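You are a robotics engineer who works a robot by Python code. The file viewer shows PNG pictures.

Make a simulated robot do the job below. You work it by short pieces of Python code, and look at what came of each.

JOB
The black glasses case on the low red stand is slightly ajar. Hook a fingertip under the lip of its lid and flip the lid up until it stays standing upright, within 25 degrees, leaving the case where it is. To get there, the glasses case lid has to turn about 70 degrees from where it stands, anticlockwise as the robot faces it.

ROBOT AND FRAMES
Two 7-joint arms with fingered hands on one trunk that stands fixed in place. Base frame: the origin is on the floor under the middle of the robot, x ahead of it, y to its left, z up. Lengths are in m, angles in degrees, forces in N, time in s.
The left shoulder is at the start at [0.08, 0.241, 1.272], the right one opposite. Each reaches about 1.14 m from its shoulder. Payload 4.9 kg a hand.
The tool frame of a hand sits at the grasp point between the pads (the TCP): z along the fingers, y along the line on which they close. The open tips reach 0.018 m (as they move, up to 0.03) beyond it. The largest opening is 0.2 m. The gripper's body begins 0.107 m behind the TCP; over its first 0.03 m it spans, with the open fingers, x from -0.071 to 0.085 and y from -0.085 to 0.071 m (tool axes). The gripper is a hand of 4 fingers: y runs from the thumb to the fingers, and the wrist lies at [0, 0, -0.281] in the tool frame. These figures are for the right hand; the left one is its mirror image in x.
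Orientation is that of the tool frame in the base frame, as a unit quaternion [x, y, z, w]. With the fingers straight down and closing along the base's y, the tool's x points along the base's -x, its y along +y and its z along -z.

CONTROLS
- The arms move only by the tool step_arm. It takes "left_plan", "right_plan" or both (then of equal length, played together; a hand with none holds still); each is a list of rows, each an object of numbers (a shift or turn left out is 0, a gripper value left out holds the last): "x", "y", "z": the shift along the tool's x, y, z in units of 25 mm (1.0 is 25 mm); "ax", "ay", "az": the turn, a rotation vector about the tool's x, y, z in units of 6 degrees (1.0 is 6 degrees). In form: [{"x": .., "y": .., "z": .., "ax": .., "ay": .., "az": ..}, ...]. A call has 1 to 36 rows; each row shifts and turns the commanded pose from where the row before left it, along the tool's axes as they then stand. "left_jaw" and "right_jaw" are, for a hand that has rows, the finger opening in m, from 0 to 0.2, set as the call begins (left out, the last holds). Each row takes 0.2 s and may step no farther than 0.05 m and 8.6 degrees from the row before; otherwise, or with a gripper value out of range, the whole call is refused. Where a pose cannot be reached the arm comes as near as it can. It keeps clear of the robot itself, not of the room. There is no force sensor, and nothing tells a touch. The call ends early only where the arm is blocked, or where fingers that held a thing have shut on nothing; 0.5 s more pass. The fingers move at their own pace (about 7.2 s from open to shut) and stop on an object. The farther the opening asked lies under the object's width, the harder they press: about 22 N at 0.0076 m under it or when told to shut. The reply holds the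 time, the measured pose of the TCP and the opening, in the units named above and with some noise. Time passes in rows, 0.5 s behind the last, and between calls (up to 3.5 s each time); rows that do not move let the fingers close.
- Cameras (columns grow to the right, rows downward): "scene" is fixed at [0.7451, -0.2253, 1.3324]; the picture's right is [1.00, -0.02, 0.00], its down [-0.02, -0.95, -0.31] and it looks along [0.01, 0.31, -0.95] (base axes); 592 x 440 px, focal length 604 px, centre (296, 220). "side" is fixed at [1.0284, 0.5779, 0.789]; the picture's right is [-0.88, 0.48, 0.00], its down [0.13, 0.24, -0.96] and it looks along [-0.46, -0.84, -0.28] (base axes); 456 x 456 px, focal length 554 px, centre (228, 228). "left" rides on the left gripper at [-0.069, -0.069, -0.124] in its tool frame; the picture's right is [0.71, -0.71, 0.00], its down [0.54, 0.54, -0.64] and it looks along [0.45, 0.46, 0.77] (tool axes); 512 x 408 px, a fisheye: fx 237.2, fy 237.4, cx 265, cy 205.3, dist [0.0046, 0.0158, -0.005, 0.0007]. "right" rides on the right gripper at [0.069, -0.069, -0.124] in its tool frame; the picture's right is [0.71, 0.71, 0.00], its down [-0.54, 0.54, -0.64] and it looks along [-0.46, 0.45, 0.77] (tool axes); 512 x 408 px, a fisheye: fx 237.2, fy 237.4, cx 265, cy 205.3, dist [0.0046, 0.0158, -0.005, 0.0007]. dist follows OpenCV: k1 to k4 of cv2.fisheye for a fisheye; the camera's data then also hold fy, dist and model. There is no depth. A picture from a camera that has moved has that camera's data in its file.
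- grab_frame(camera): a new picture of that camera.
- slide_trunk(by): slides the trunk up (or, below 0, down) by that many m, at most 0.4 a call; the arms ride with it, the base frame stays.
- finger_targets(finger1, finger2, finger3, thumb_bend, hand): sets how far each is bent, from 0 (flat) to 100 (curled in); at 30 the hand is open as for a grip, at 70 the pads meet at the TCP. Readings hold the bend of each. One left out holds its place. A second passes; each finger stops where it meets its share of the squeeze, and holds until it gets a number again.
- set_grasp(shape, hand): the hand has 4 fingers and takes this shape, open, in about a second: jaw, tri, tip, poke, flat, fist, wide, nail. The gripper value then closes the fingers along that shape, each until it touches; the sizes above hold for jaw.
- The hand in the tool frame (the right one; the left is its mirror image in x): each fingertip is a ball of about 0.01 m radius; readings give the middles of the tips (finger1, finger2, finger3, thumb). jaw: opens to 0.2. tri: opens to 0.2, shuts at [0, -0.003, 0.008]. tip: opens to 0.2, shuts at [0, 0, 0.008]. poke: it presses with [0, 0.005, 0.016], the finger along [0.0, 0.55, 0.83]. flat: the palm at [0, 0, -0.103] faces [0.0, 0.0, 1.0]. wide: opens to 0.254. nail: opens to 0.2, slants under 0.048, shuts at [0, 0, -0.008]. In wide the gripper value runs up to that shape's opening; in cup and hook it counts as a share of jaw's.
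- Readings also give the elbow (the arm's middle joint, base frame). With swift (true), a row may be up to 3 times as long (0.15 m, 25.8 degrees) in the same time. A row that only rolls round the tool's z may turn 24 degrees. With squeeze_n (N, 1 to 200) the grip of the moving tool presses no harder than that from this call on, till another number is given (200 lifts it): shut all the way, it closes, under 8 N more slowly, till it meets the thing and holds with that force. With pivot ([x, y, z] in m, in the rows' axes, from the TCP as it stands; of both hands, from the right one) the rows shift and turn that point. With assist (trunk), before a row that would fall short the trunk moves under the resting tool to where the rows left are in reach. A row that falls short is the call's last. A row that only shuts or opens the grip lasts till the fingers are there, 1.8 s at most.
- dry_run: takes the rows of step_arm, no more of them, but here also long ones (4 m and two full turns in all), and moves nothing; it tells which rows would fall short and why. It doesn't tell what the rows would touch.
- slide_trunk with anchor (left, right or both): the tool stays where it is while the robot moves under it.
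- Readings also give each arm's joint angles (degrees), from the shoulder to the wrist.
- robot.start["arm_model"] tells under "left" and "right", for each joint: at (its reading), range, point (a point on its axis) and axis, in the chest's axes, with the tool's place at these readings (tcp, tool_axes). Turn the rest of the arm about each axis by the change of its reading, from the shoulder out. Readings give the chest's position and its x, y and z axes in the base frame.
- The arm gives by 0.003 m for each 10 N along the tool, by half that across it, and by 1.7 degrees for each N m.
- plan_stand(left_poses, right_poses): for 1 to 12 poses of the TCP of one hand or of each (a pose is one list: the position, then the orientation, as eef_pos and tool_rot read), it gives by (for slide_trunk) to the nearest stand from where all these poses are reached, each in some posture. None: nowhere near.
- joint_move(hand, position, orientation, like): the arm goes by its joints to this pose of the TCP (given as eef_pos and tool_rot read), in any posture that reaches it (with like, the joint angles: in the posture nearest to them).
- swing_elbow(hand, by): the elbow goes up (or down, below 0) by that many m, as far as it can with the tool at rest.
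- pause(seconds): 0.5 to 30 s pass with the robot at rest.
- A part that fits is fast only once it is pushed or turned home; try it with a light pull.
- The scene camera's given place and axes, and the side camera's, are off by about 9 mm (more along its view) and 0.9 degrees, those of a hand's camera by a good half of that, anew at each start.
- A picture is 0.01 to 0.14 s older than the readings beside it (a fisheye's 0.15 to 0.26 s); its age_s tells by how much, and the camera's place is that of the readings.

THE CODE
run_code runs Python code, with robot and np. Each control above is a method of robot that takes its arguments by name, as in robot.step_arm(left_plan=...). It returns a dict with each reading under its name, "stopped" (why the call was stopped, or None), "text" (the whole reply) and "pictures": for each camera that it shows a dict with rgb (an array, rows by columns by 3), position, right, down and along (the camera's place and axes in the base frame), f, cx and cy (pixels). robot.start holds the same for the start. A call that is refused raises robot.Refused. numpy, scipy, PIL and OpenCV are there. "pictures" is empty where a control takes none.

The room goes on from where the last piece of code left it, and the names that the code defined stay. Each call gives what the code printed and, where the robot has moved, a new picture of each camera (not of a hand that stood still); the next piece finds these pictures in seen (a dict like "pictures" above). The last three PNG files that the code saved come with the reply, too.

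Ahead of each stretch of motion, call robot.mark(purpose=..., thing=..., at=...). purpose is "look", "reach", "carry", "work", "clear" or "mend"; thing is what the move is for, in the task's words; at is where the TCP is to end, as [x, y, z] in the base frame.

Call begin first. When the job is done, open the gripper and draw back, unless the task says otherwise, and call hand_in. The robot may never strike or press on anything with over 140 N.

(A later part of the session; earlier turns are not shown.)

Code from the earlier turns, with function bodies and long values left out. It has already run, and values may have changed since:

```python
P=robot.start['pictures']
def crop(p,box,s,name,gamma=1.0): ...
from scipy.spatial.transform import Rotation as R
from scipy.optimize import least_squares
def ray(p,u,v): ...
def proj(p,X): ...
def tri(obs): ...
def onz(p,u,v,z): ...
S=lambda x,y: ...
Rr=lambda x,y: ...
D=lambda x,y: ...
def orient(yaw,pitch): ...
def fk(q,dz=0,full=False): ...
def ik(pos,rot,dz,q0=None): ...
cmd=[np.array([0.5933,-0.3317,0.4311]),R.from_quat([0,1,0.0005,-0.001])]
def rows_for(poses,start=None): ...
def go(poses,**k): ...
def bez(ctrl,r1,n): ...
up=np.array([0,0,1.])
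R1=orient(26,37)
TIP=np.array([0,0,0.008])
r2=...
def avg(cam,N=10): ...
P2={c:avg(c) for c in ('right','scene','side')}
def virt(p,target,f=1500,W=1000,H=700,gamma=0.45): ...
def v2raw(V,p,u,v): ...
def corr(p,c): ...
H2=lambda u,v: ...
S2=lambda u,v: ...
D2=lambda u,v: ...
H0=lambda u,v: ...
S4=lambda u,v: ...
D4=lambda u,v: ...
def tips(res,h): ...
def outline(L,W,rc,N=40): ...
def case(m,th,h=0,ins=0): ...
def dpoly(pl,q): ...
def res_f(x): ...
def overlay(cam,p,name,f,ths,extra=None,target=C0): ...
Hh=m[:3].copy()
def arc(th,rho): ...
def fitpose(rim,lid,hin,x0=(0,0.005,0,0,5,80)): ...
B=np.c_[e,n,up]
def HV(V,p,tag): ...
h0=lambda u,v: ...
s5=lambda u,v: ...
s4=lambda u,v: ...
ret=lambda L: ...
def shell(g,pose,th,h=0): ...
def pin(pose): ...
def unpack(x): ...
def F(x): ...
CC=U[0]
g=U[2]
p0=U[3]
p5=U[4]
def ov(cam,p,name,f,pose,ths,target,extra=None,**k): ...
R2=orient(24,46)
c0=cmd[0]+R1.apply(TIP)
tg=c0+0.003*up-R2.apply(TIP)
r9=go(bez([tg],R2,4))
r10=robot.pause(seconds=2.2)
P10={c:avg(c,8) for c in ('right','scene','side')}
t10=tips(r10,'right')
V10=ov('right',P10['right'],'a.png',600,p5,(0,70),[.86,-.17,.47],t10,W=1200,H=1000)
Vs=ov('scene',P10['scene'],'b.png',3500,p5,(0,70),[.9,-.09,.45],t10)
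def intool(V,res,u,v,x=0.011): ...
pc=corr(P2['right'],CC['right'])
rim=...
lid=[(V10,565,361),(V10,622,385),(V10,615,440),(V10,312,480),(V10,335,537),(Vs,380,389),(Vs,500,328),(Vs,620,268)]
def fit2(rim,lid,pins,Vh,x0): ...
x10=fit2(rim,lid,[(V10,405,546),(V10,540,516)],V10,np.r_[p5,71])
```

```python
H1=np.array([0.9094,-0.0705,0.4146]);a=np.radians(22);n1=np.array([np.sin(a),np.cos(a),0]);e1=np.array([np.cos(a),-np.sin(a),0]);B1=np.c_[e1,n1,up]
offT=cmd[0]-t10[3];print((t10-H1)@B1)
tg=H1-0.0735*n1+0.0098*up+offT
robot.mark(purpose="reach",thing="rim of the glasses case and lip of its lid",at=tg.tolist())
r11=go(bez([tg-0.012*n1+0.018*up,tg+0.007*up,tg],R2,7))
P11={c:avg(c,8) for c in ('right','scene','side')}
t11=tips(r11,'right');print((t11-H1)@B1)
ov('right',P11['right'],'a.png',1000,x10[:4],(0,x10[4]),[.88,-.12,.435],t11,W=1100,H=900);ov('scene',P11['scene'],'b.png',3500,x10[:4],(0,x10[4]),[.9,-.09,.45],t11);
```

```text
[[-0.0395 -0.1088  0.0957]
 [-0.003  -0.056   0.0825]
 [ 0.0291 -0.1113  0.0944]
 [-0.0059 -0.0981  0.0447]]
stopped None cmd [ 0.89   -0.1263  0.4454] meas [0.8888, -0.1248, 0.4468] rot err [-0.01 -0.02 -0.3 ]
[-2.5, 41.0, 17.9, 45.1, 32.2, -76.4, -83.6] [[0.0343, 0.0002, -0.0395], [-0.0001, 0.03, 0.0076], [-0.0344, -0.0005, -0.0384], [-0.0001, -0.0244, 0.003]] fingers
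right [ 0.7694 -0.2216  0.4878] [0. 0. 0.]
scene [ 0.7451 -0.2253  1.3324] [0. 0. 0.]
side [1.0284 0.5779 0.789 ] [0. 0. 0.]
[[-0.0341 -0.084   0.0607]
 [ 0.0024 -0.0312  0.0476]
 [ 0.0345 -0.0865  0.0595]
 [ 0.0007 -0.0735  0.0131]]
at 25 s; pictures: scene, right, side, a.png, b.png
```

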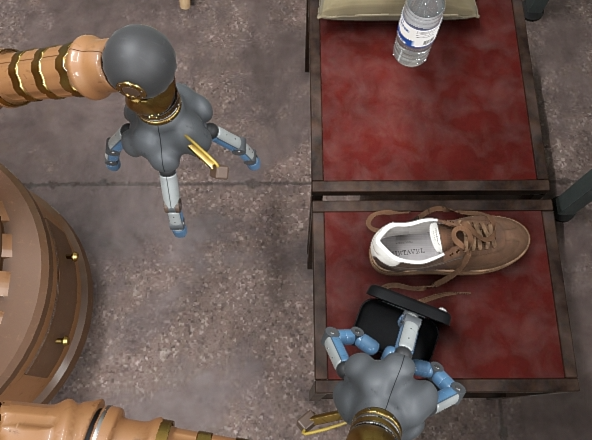

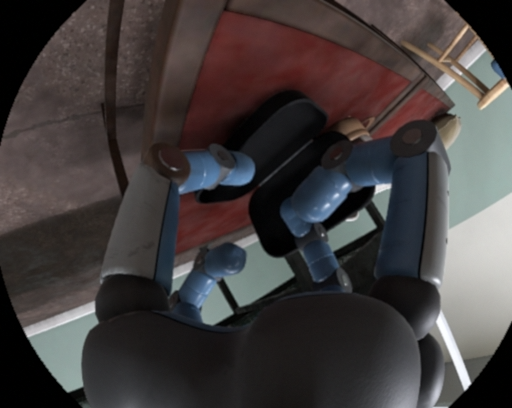

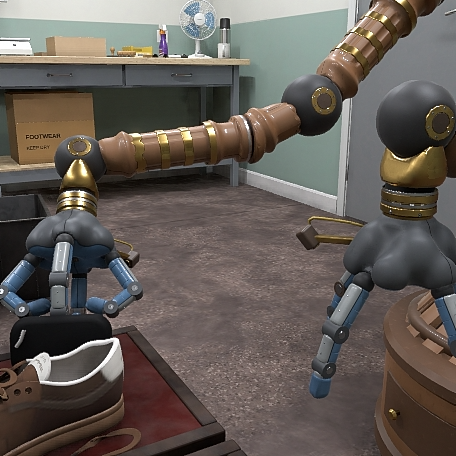

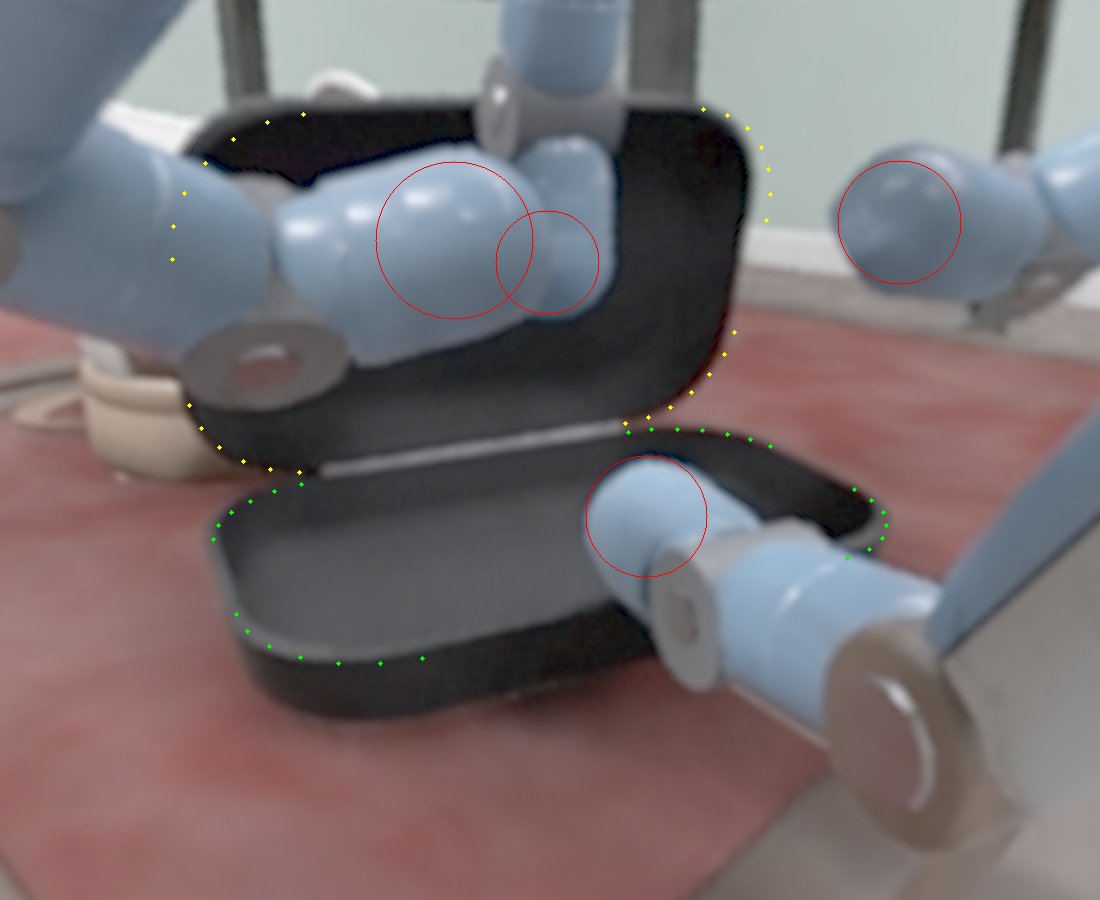

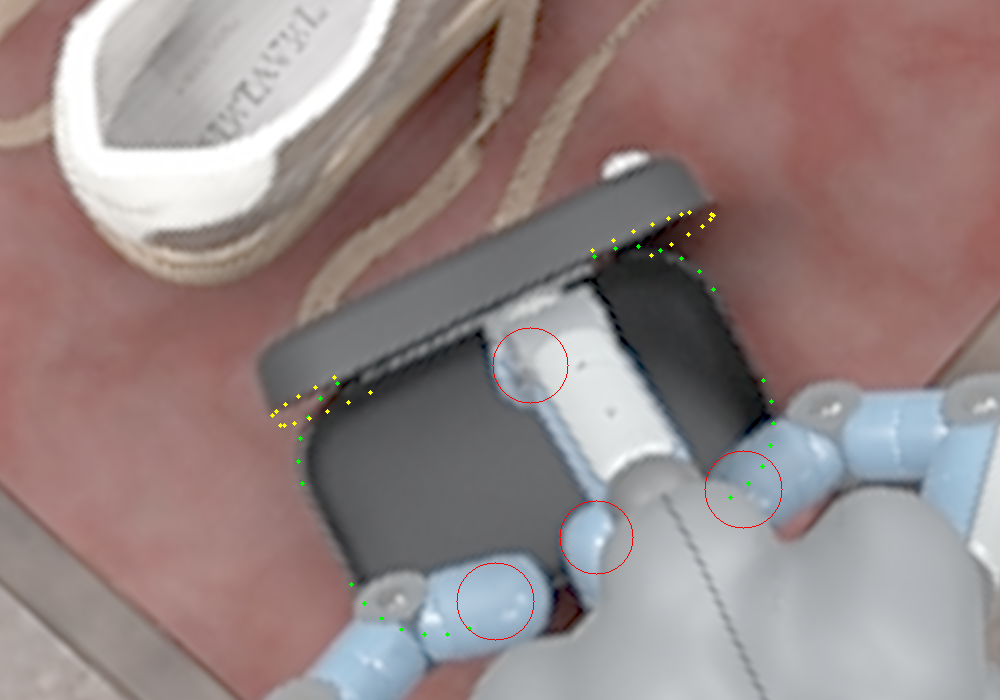

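```python
robot.mark(purpose="work",thing="glasses case lid",at=cmd[0].tolist())
r12=robot.finger_targets(finger2=51.5,hand='right');print(r12['right_bend'],r12['right_fingertips'])
for i in range(4):
    if abs(r12['right_fingertips'][1][1]-0.056)<0.002:break
    r12=robot.pause(seconds=0.5);print(r12['right_bend'],r12['right_fingertips'])
P12={c:avg(c,8) for c in ('right','scene','side')}
t12=tips(r12,'right');print((t12-H1)@B1)
ov('right',P12['right'],'a.png',1000,x10[:4],(0,90),[.88,-.12,.445],t12,W=1100,H=900);ov('scene',P12['scene'],'b.png',3500,x10[:4],(0,90),[.9,-.09,.45],t12);
```

```text
[75.0, 52.0, 75.0, 63.0] [[0.0343, 0.0002, -0.0395], [-0.0003, 0.0551, 0.0087], [-0.0344, -0.0005, -0.0384], [-0.0003, -0.0207, 0.001]]
right [ 0.7695 -0.2217  0.4881] [0. 0. 0.]
scene [ 0.7451 -0.2253  1.3324] [0. 0. 0.]
side [1.0284 0.5779 0.789 ] [0. 0. 0.]
[[-0.034  -0.084   0.061 ]
 [ 0.0036 -0.0125  0.0646]
 [ 0.0346 -0.0866  0.0597]
 [ 0.0011 -0.0723  0.0174]]
at 26 s; pictures: scene, side, a.png, b.png
```

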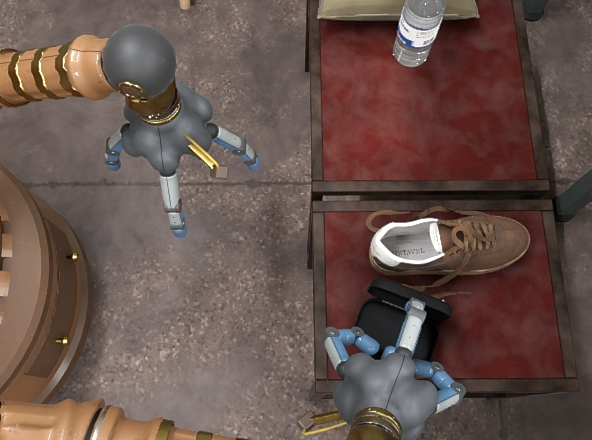

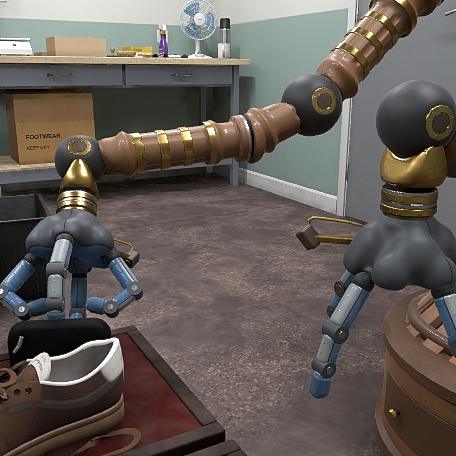

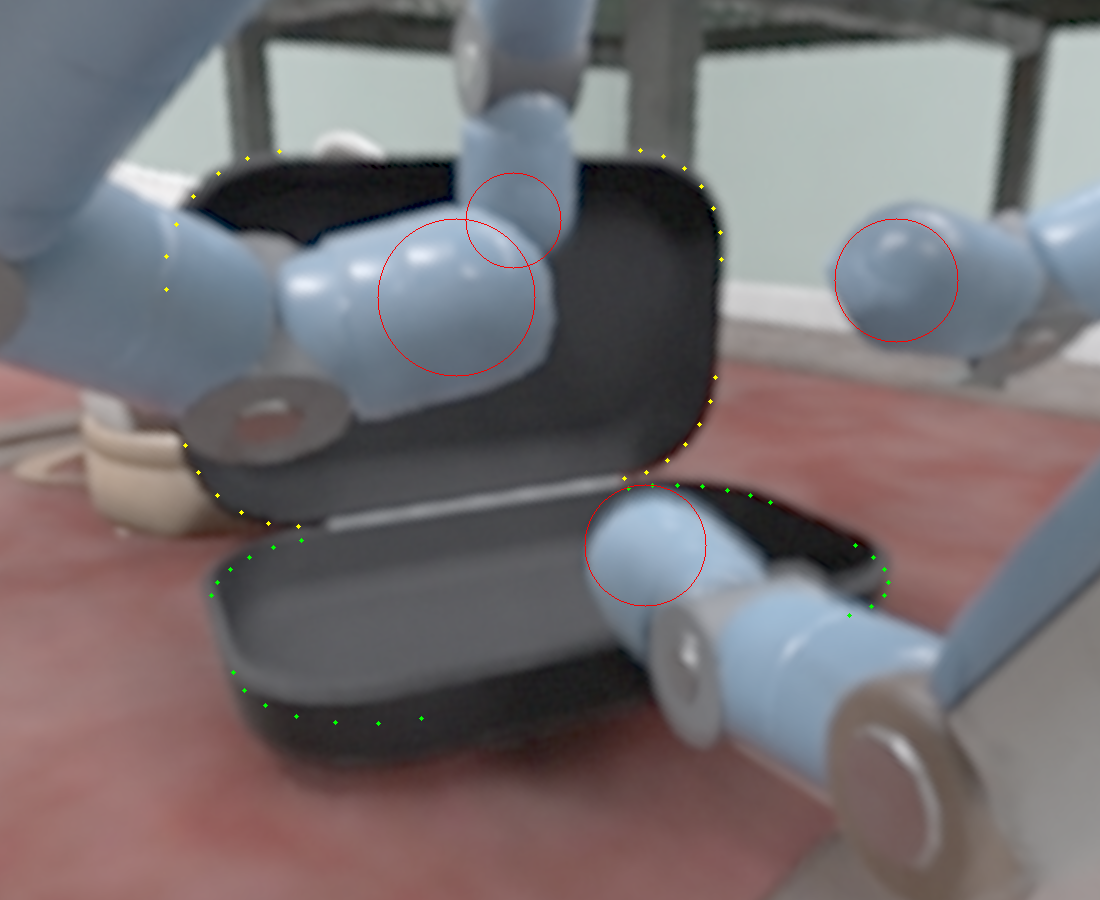

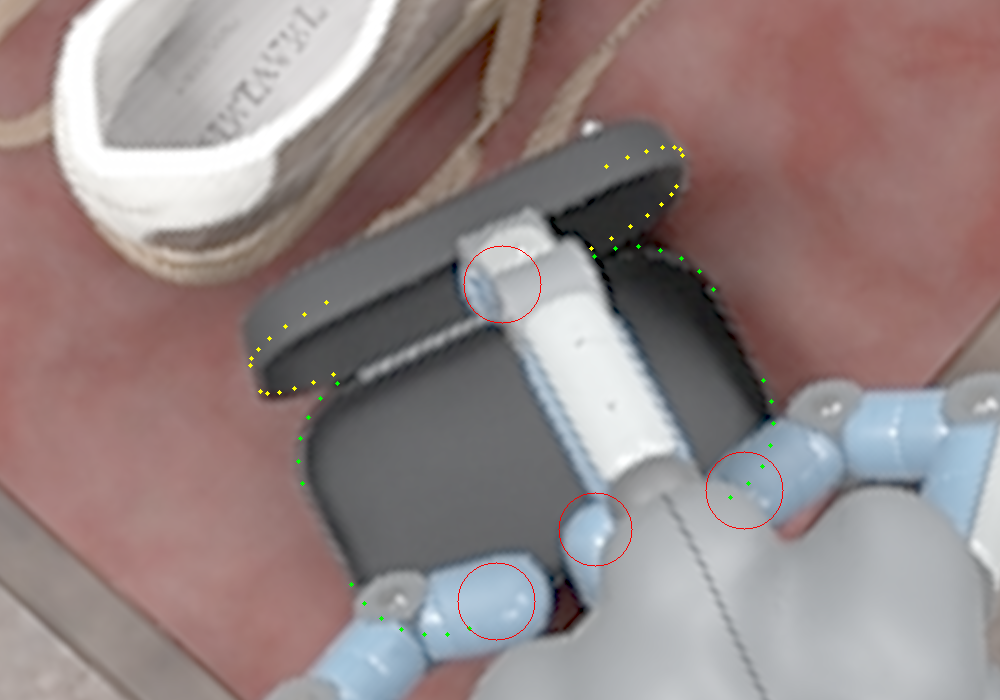

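```python
c=cmd[0].copy();tg=c-0.16*n1+0.14*up
path=[(c-0.003*n1+0.001*up,R2),(c-0.008*n1+0.005*up,R2),(c-0.017*n1+0.013*up,R2)]+[(c+(tg-c)*s,R2) for s in (0.22,0.38,0.56,0.74,0.89,1.0)]
robot.mark(purpose="clear",thing="glasses case",at=tg.tolist())
r13=go(path)
r14=robot.set_grasp(shape='jaw',hand='right');print(r14['right_bend'],r14['right_opening'])
P14={c:avg(c,8) for c in ('right','scene','side')}
Vr=ov('right',P14['right'],'a.png',1800,x10[:4],(0,86),[.89,-.10,.44]);Vs=ov('scene',P14['scene'],'b.png',3500,x10[:4],(0,86),[.9,-.09,.45]);Vd=ov('side',P14['side'],'c.png',2800,x10[:4],(0,86),[.89,-.11,.46])
```

```text
stopped None cmd [ 0.8301 -0.2746  0.5854] meas [0.8298, -0.2739, 0.587] rot err [-0.05  0.01 -0.03]
[6.4, 36.8, 18.6, 72.6, 34.0, -103.1, -78.5] [[0.0343, 0.0002, -0.0395], [0.0001, 0.0568, 0.0081], [-0.0344, -0.0005, -0.0384], [-0.0003, -0.0237, 0.0034]] fingers
[31.0, 31.0, 31.0, 33.0] 0.1869
right [ 0.7116 -0.3704  0.6288] [0.0001 0.0001 0.    ]
scene [ 0.7451 -0.2253  1.3324] [0. 0. 0.]
side [1.0284 0.5779 0.789 ] [0. 0. 0.]
at 30 s; pictures: scene, right, side, a.png, b.png, c.png
```

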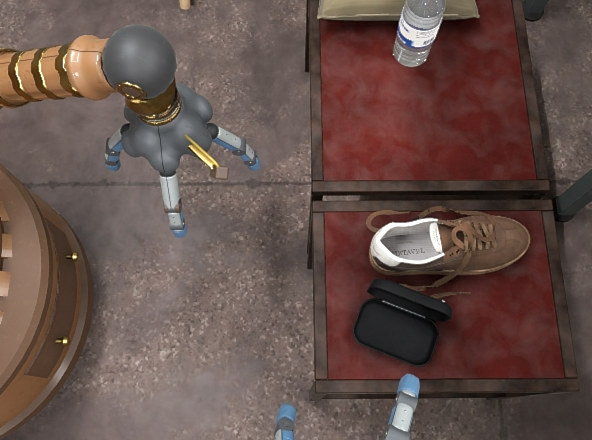

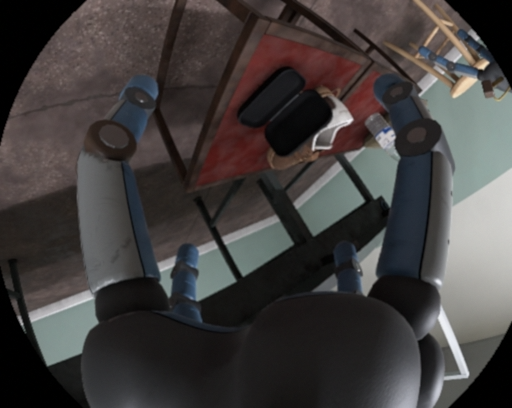

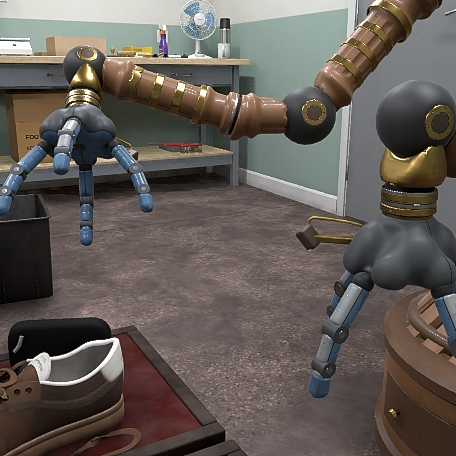

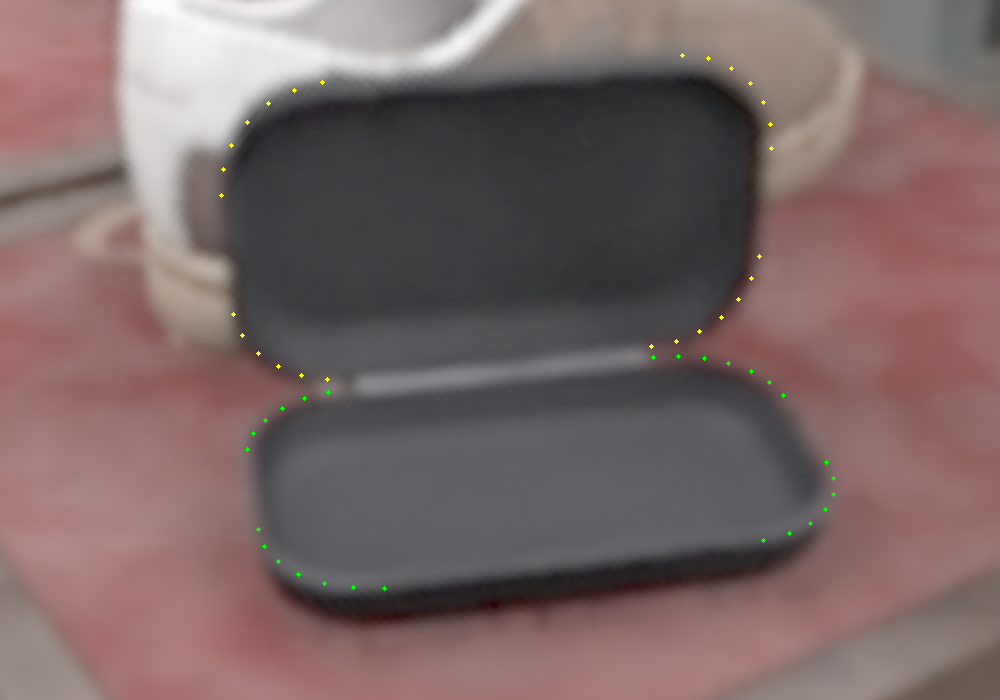

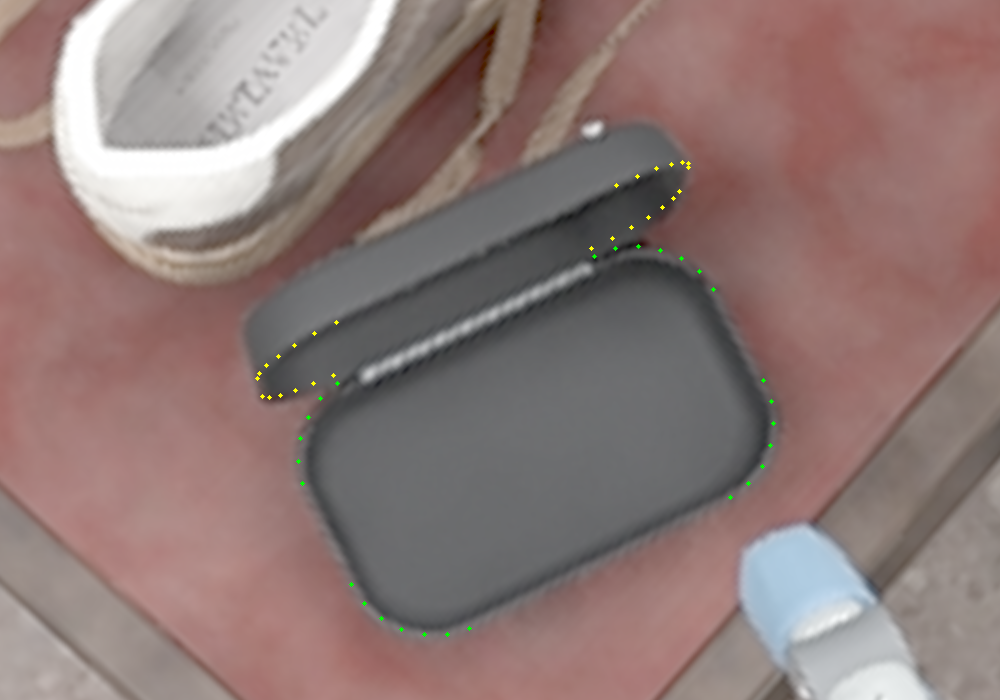

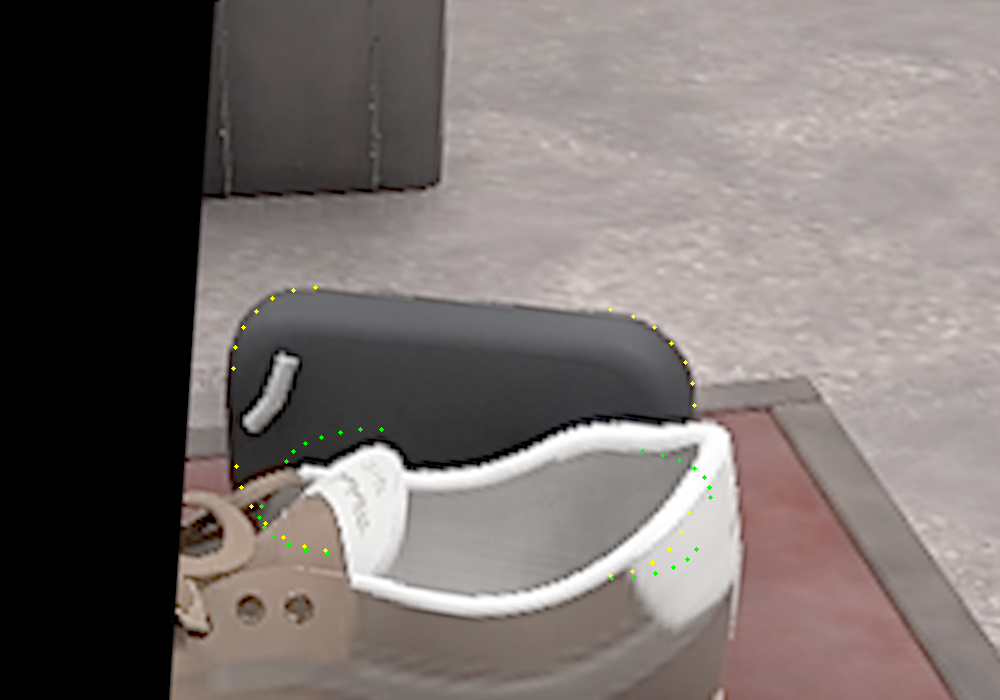

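Request:
hand_in()

```text
Handed in.
```

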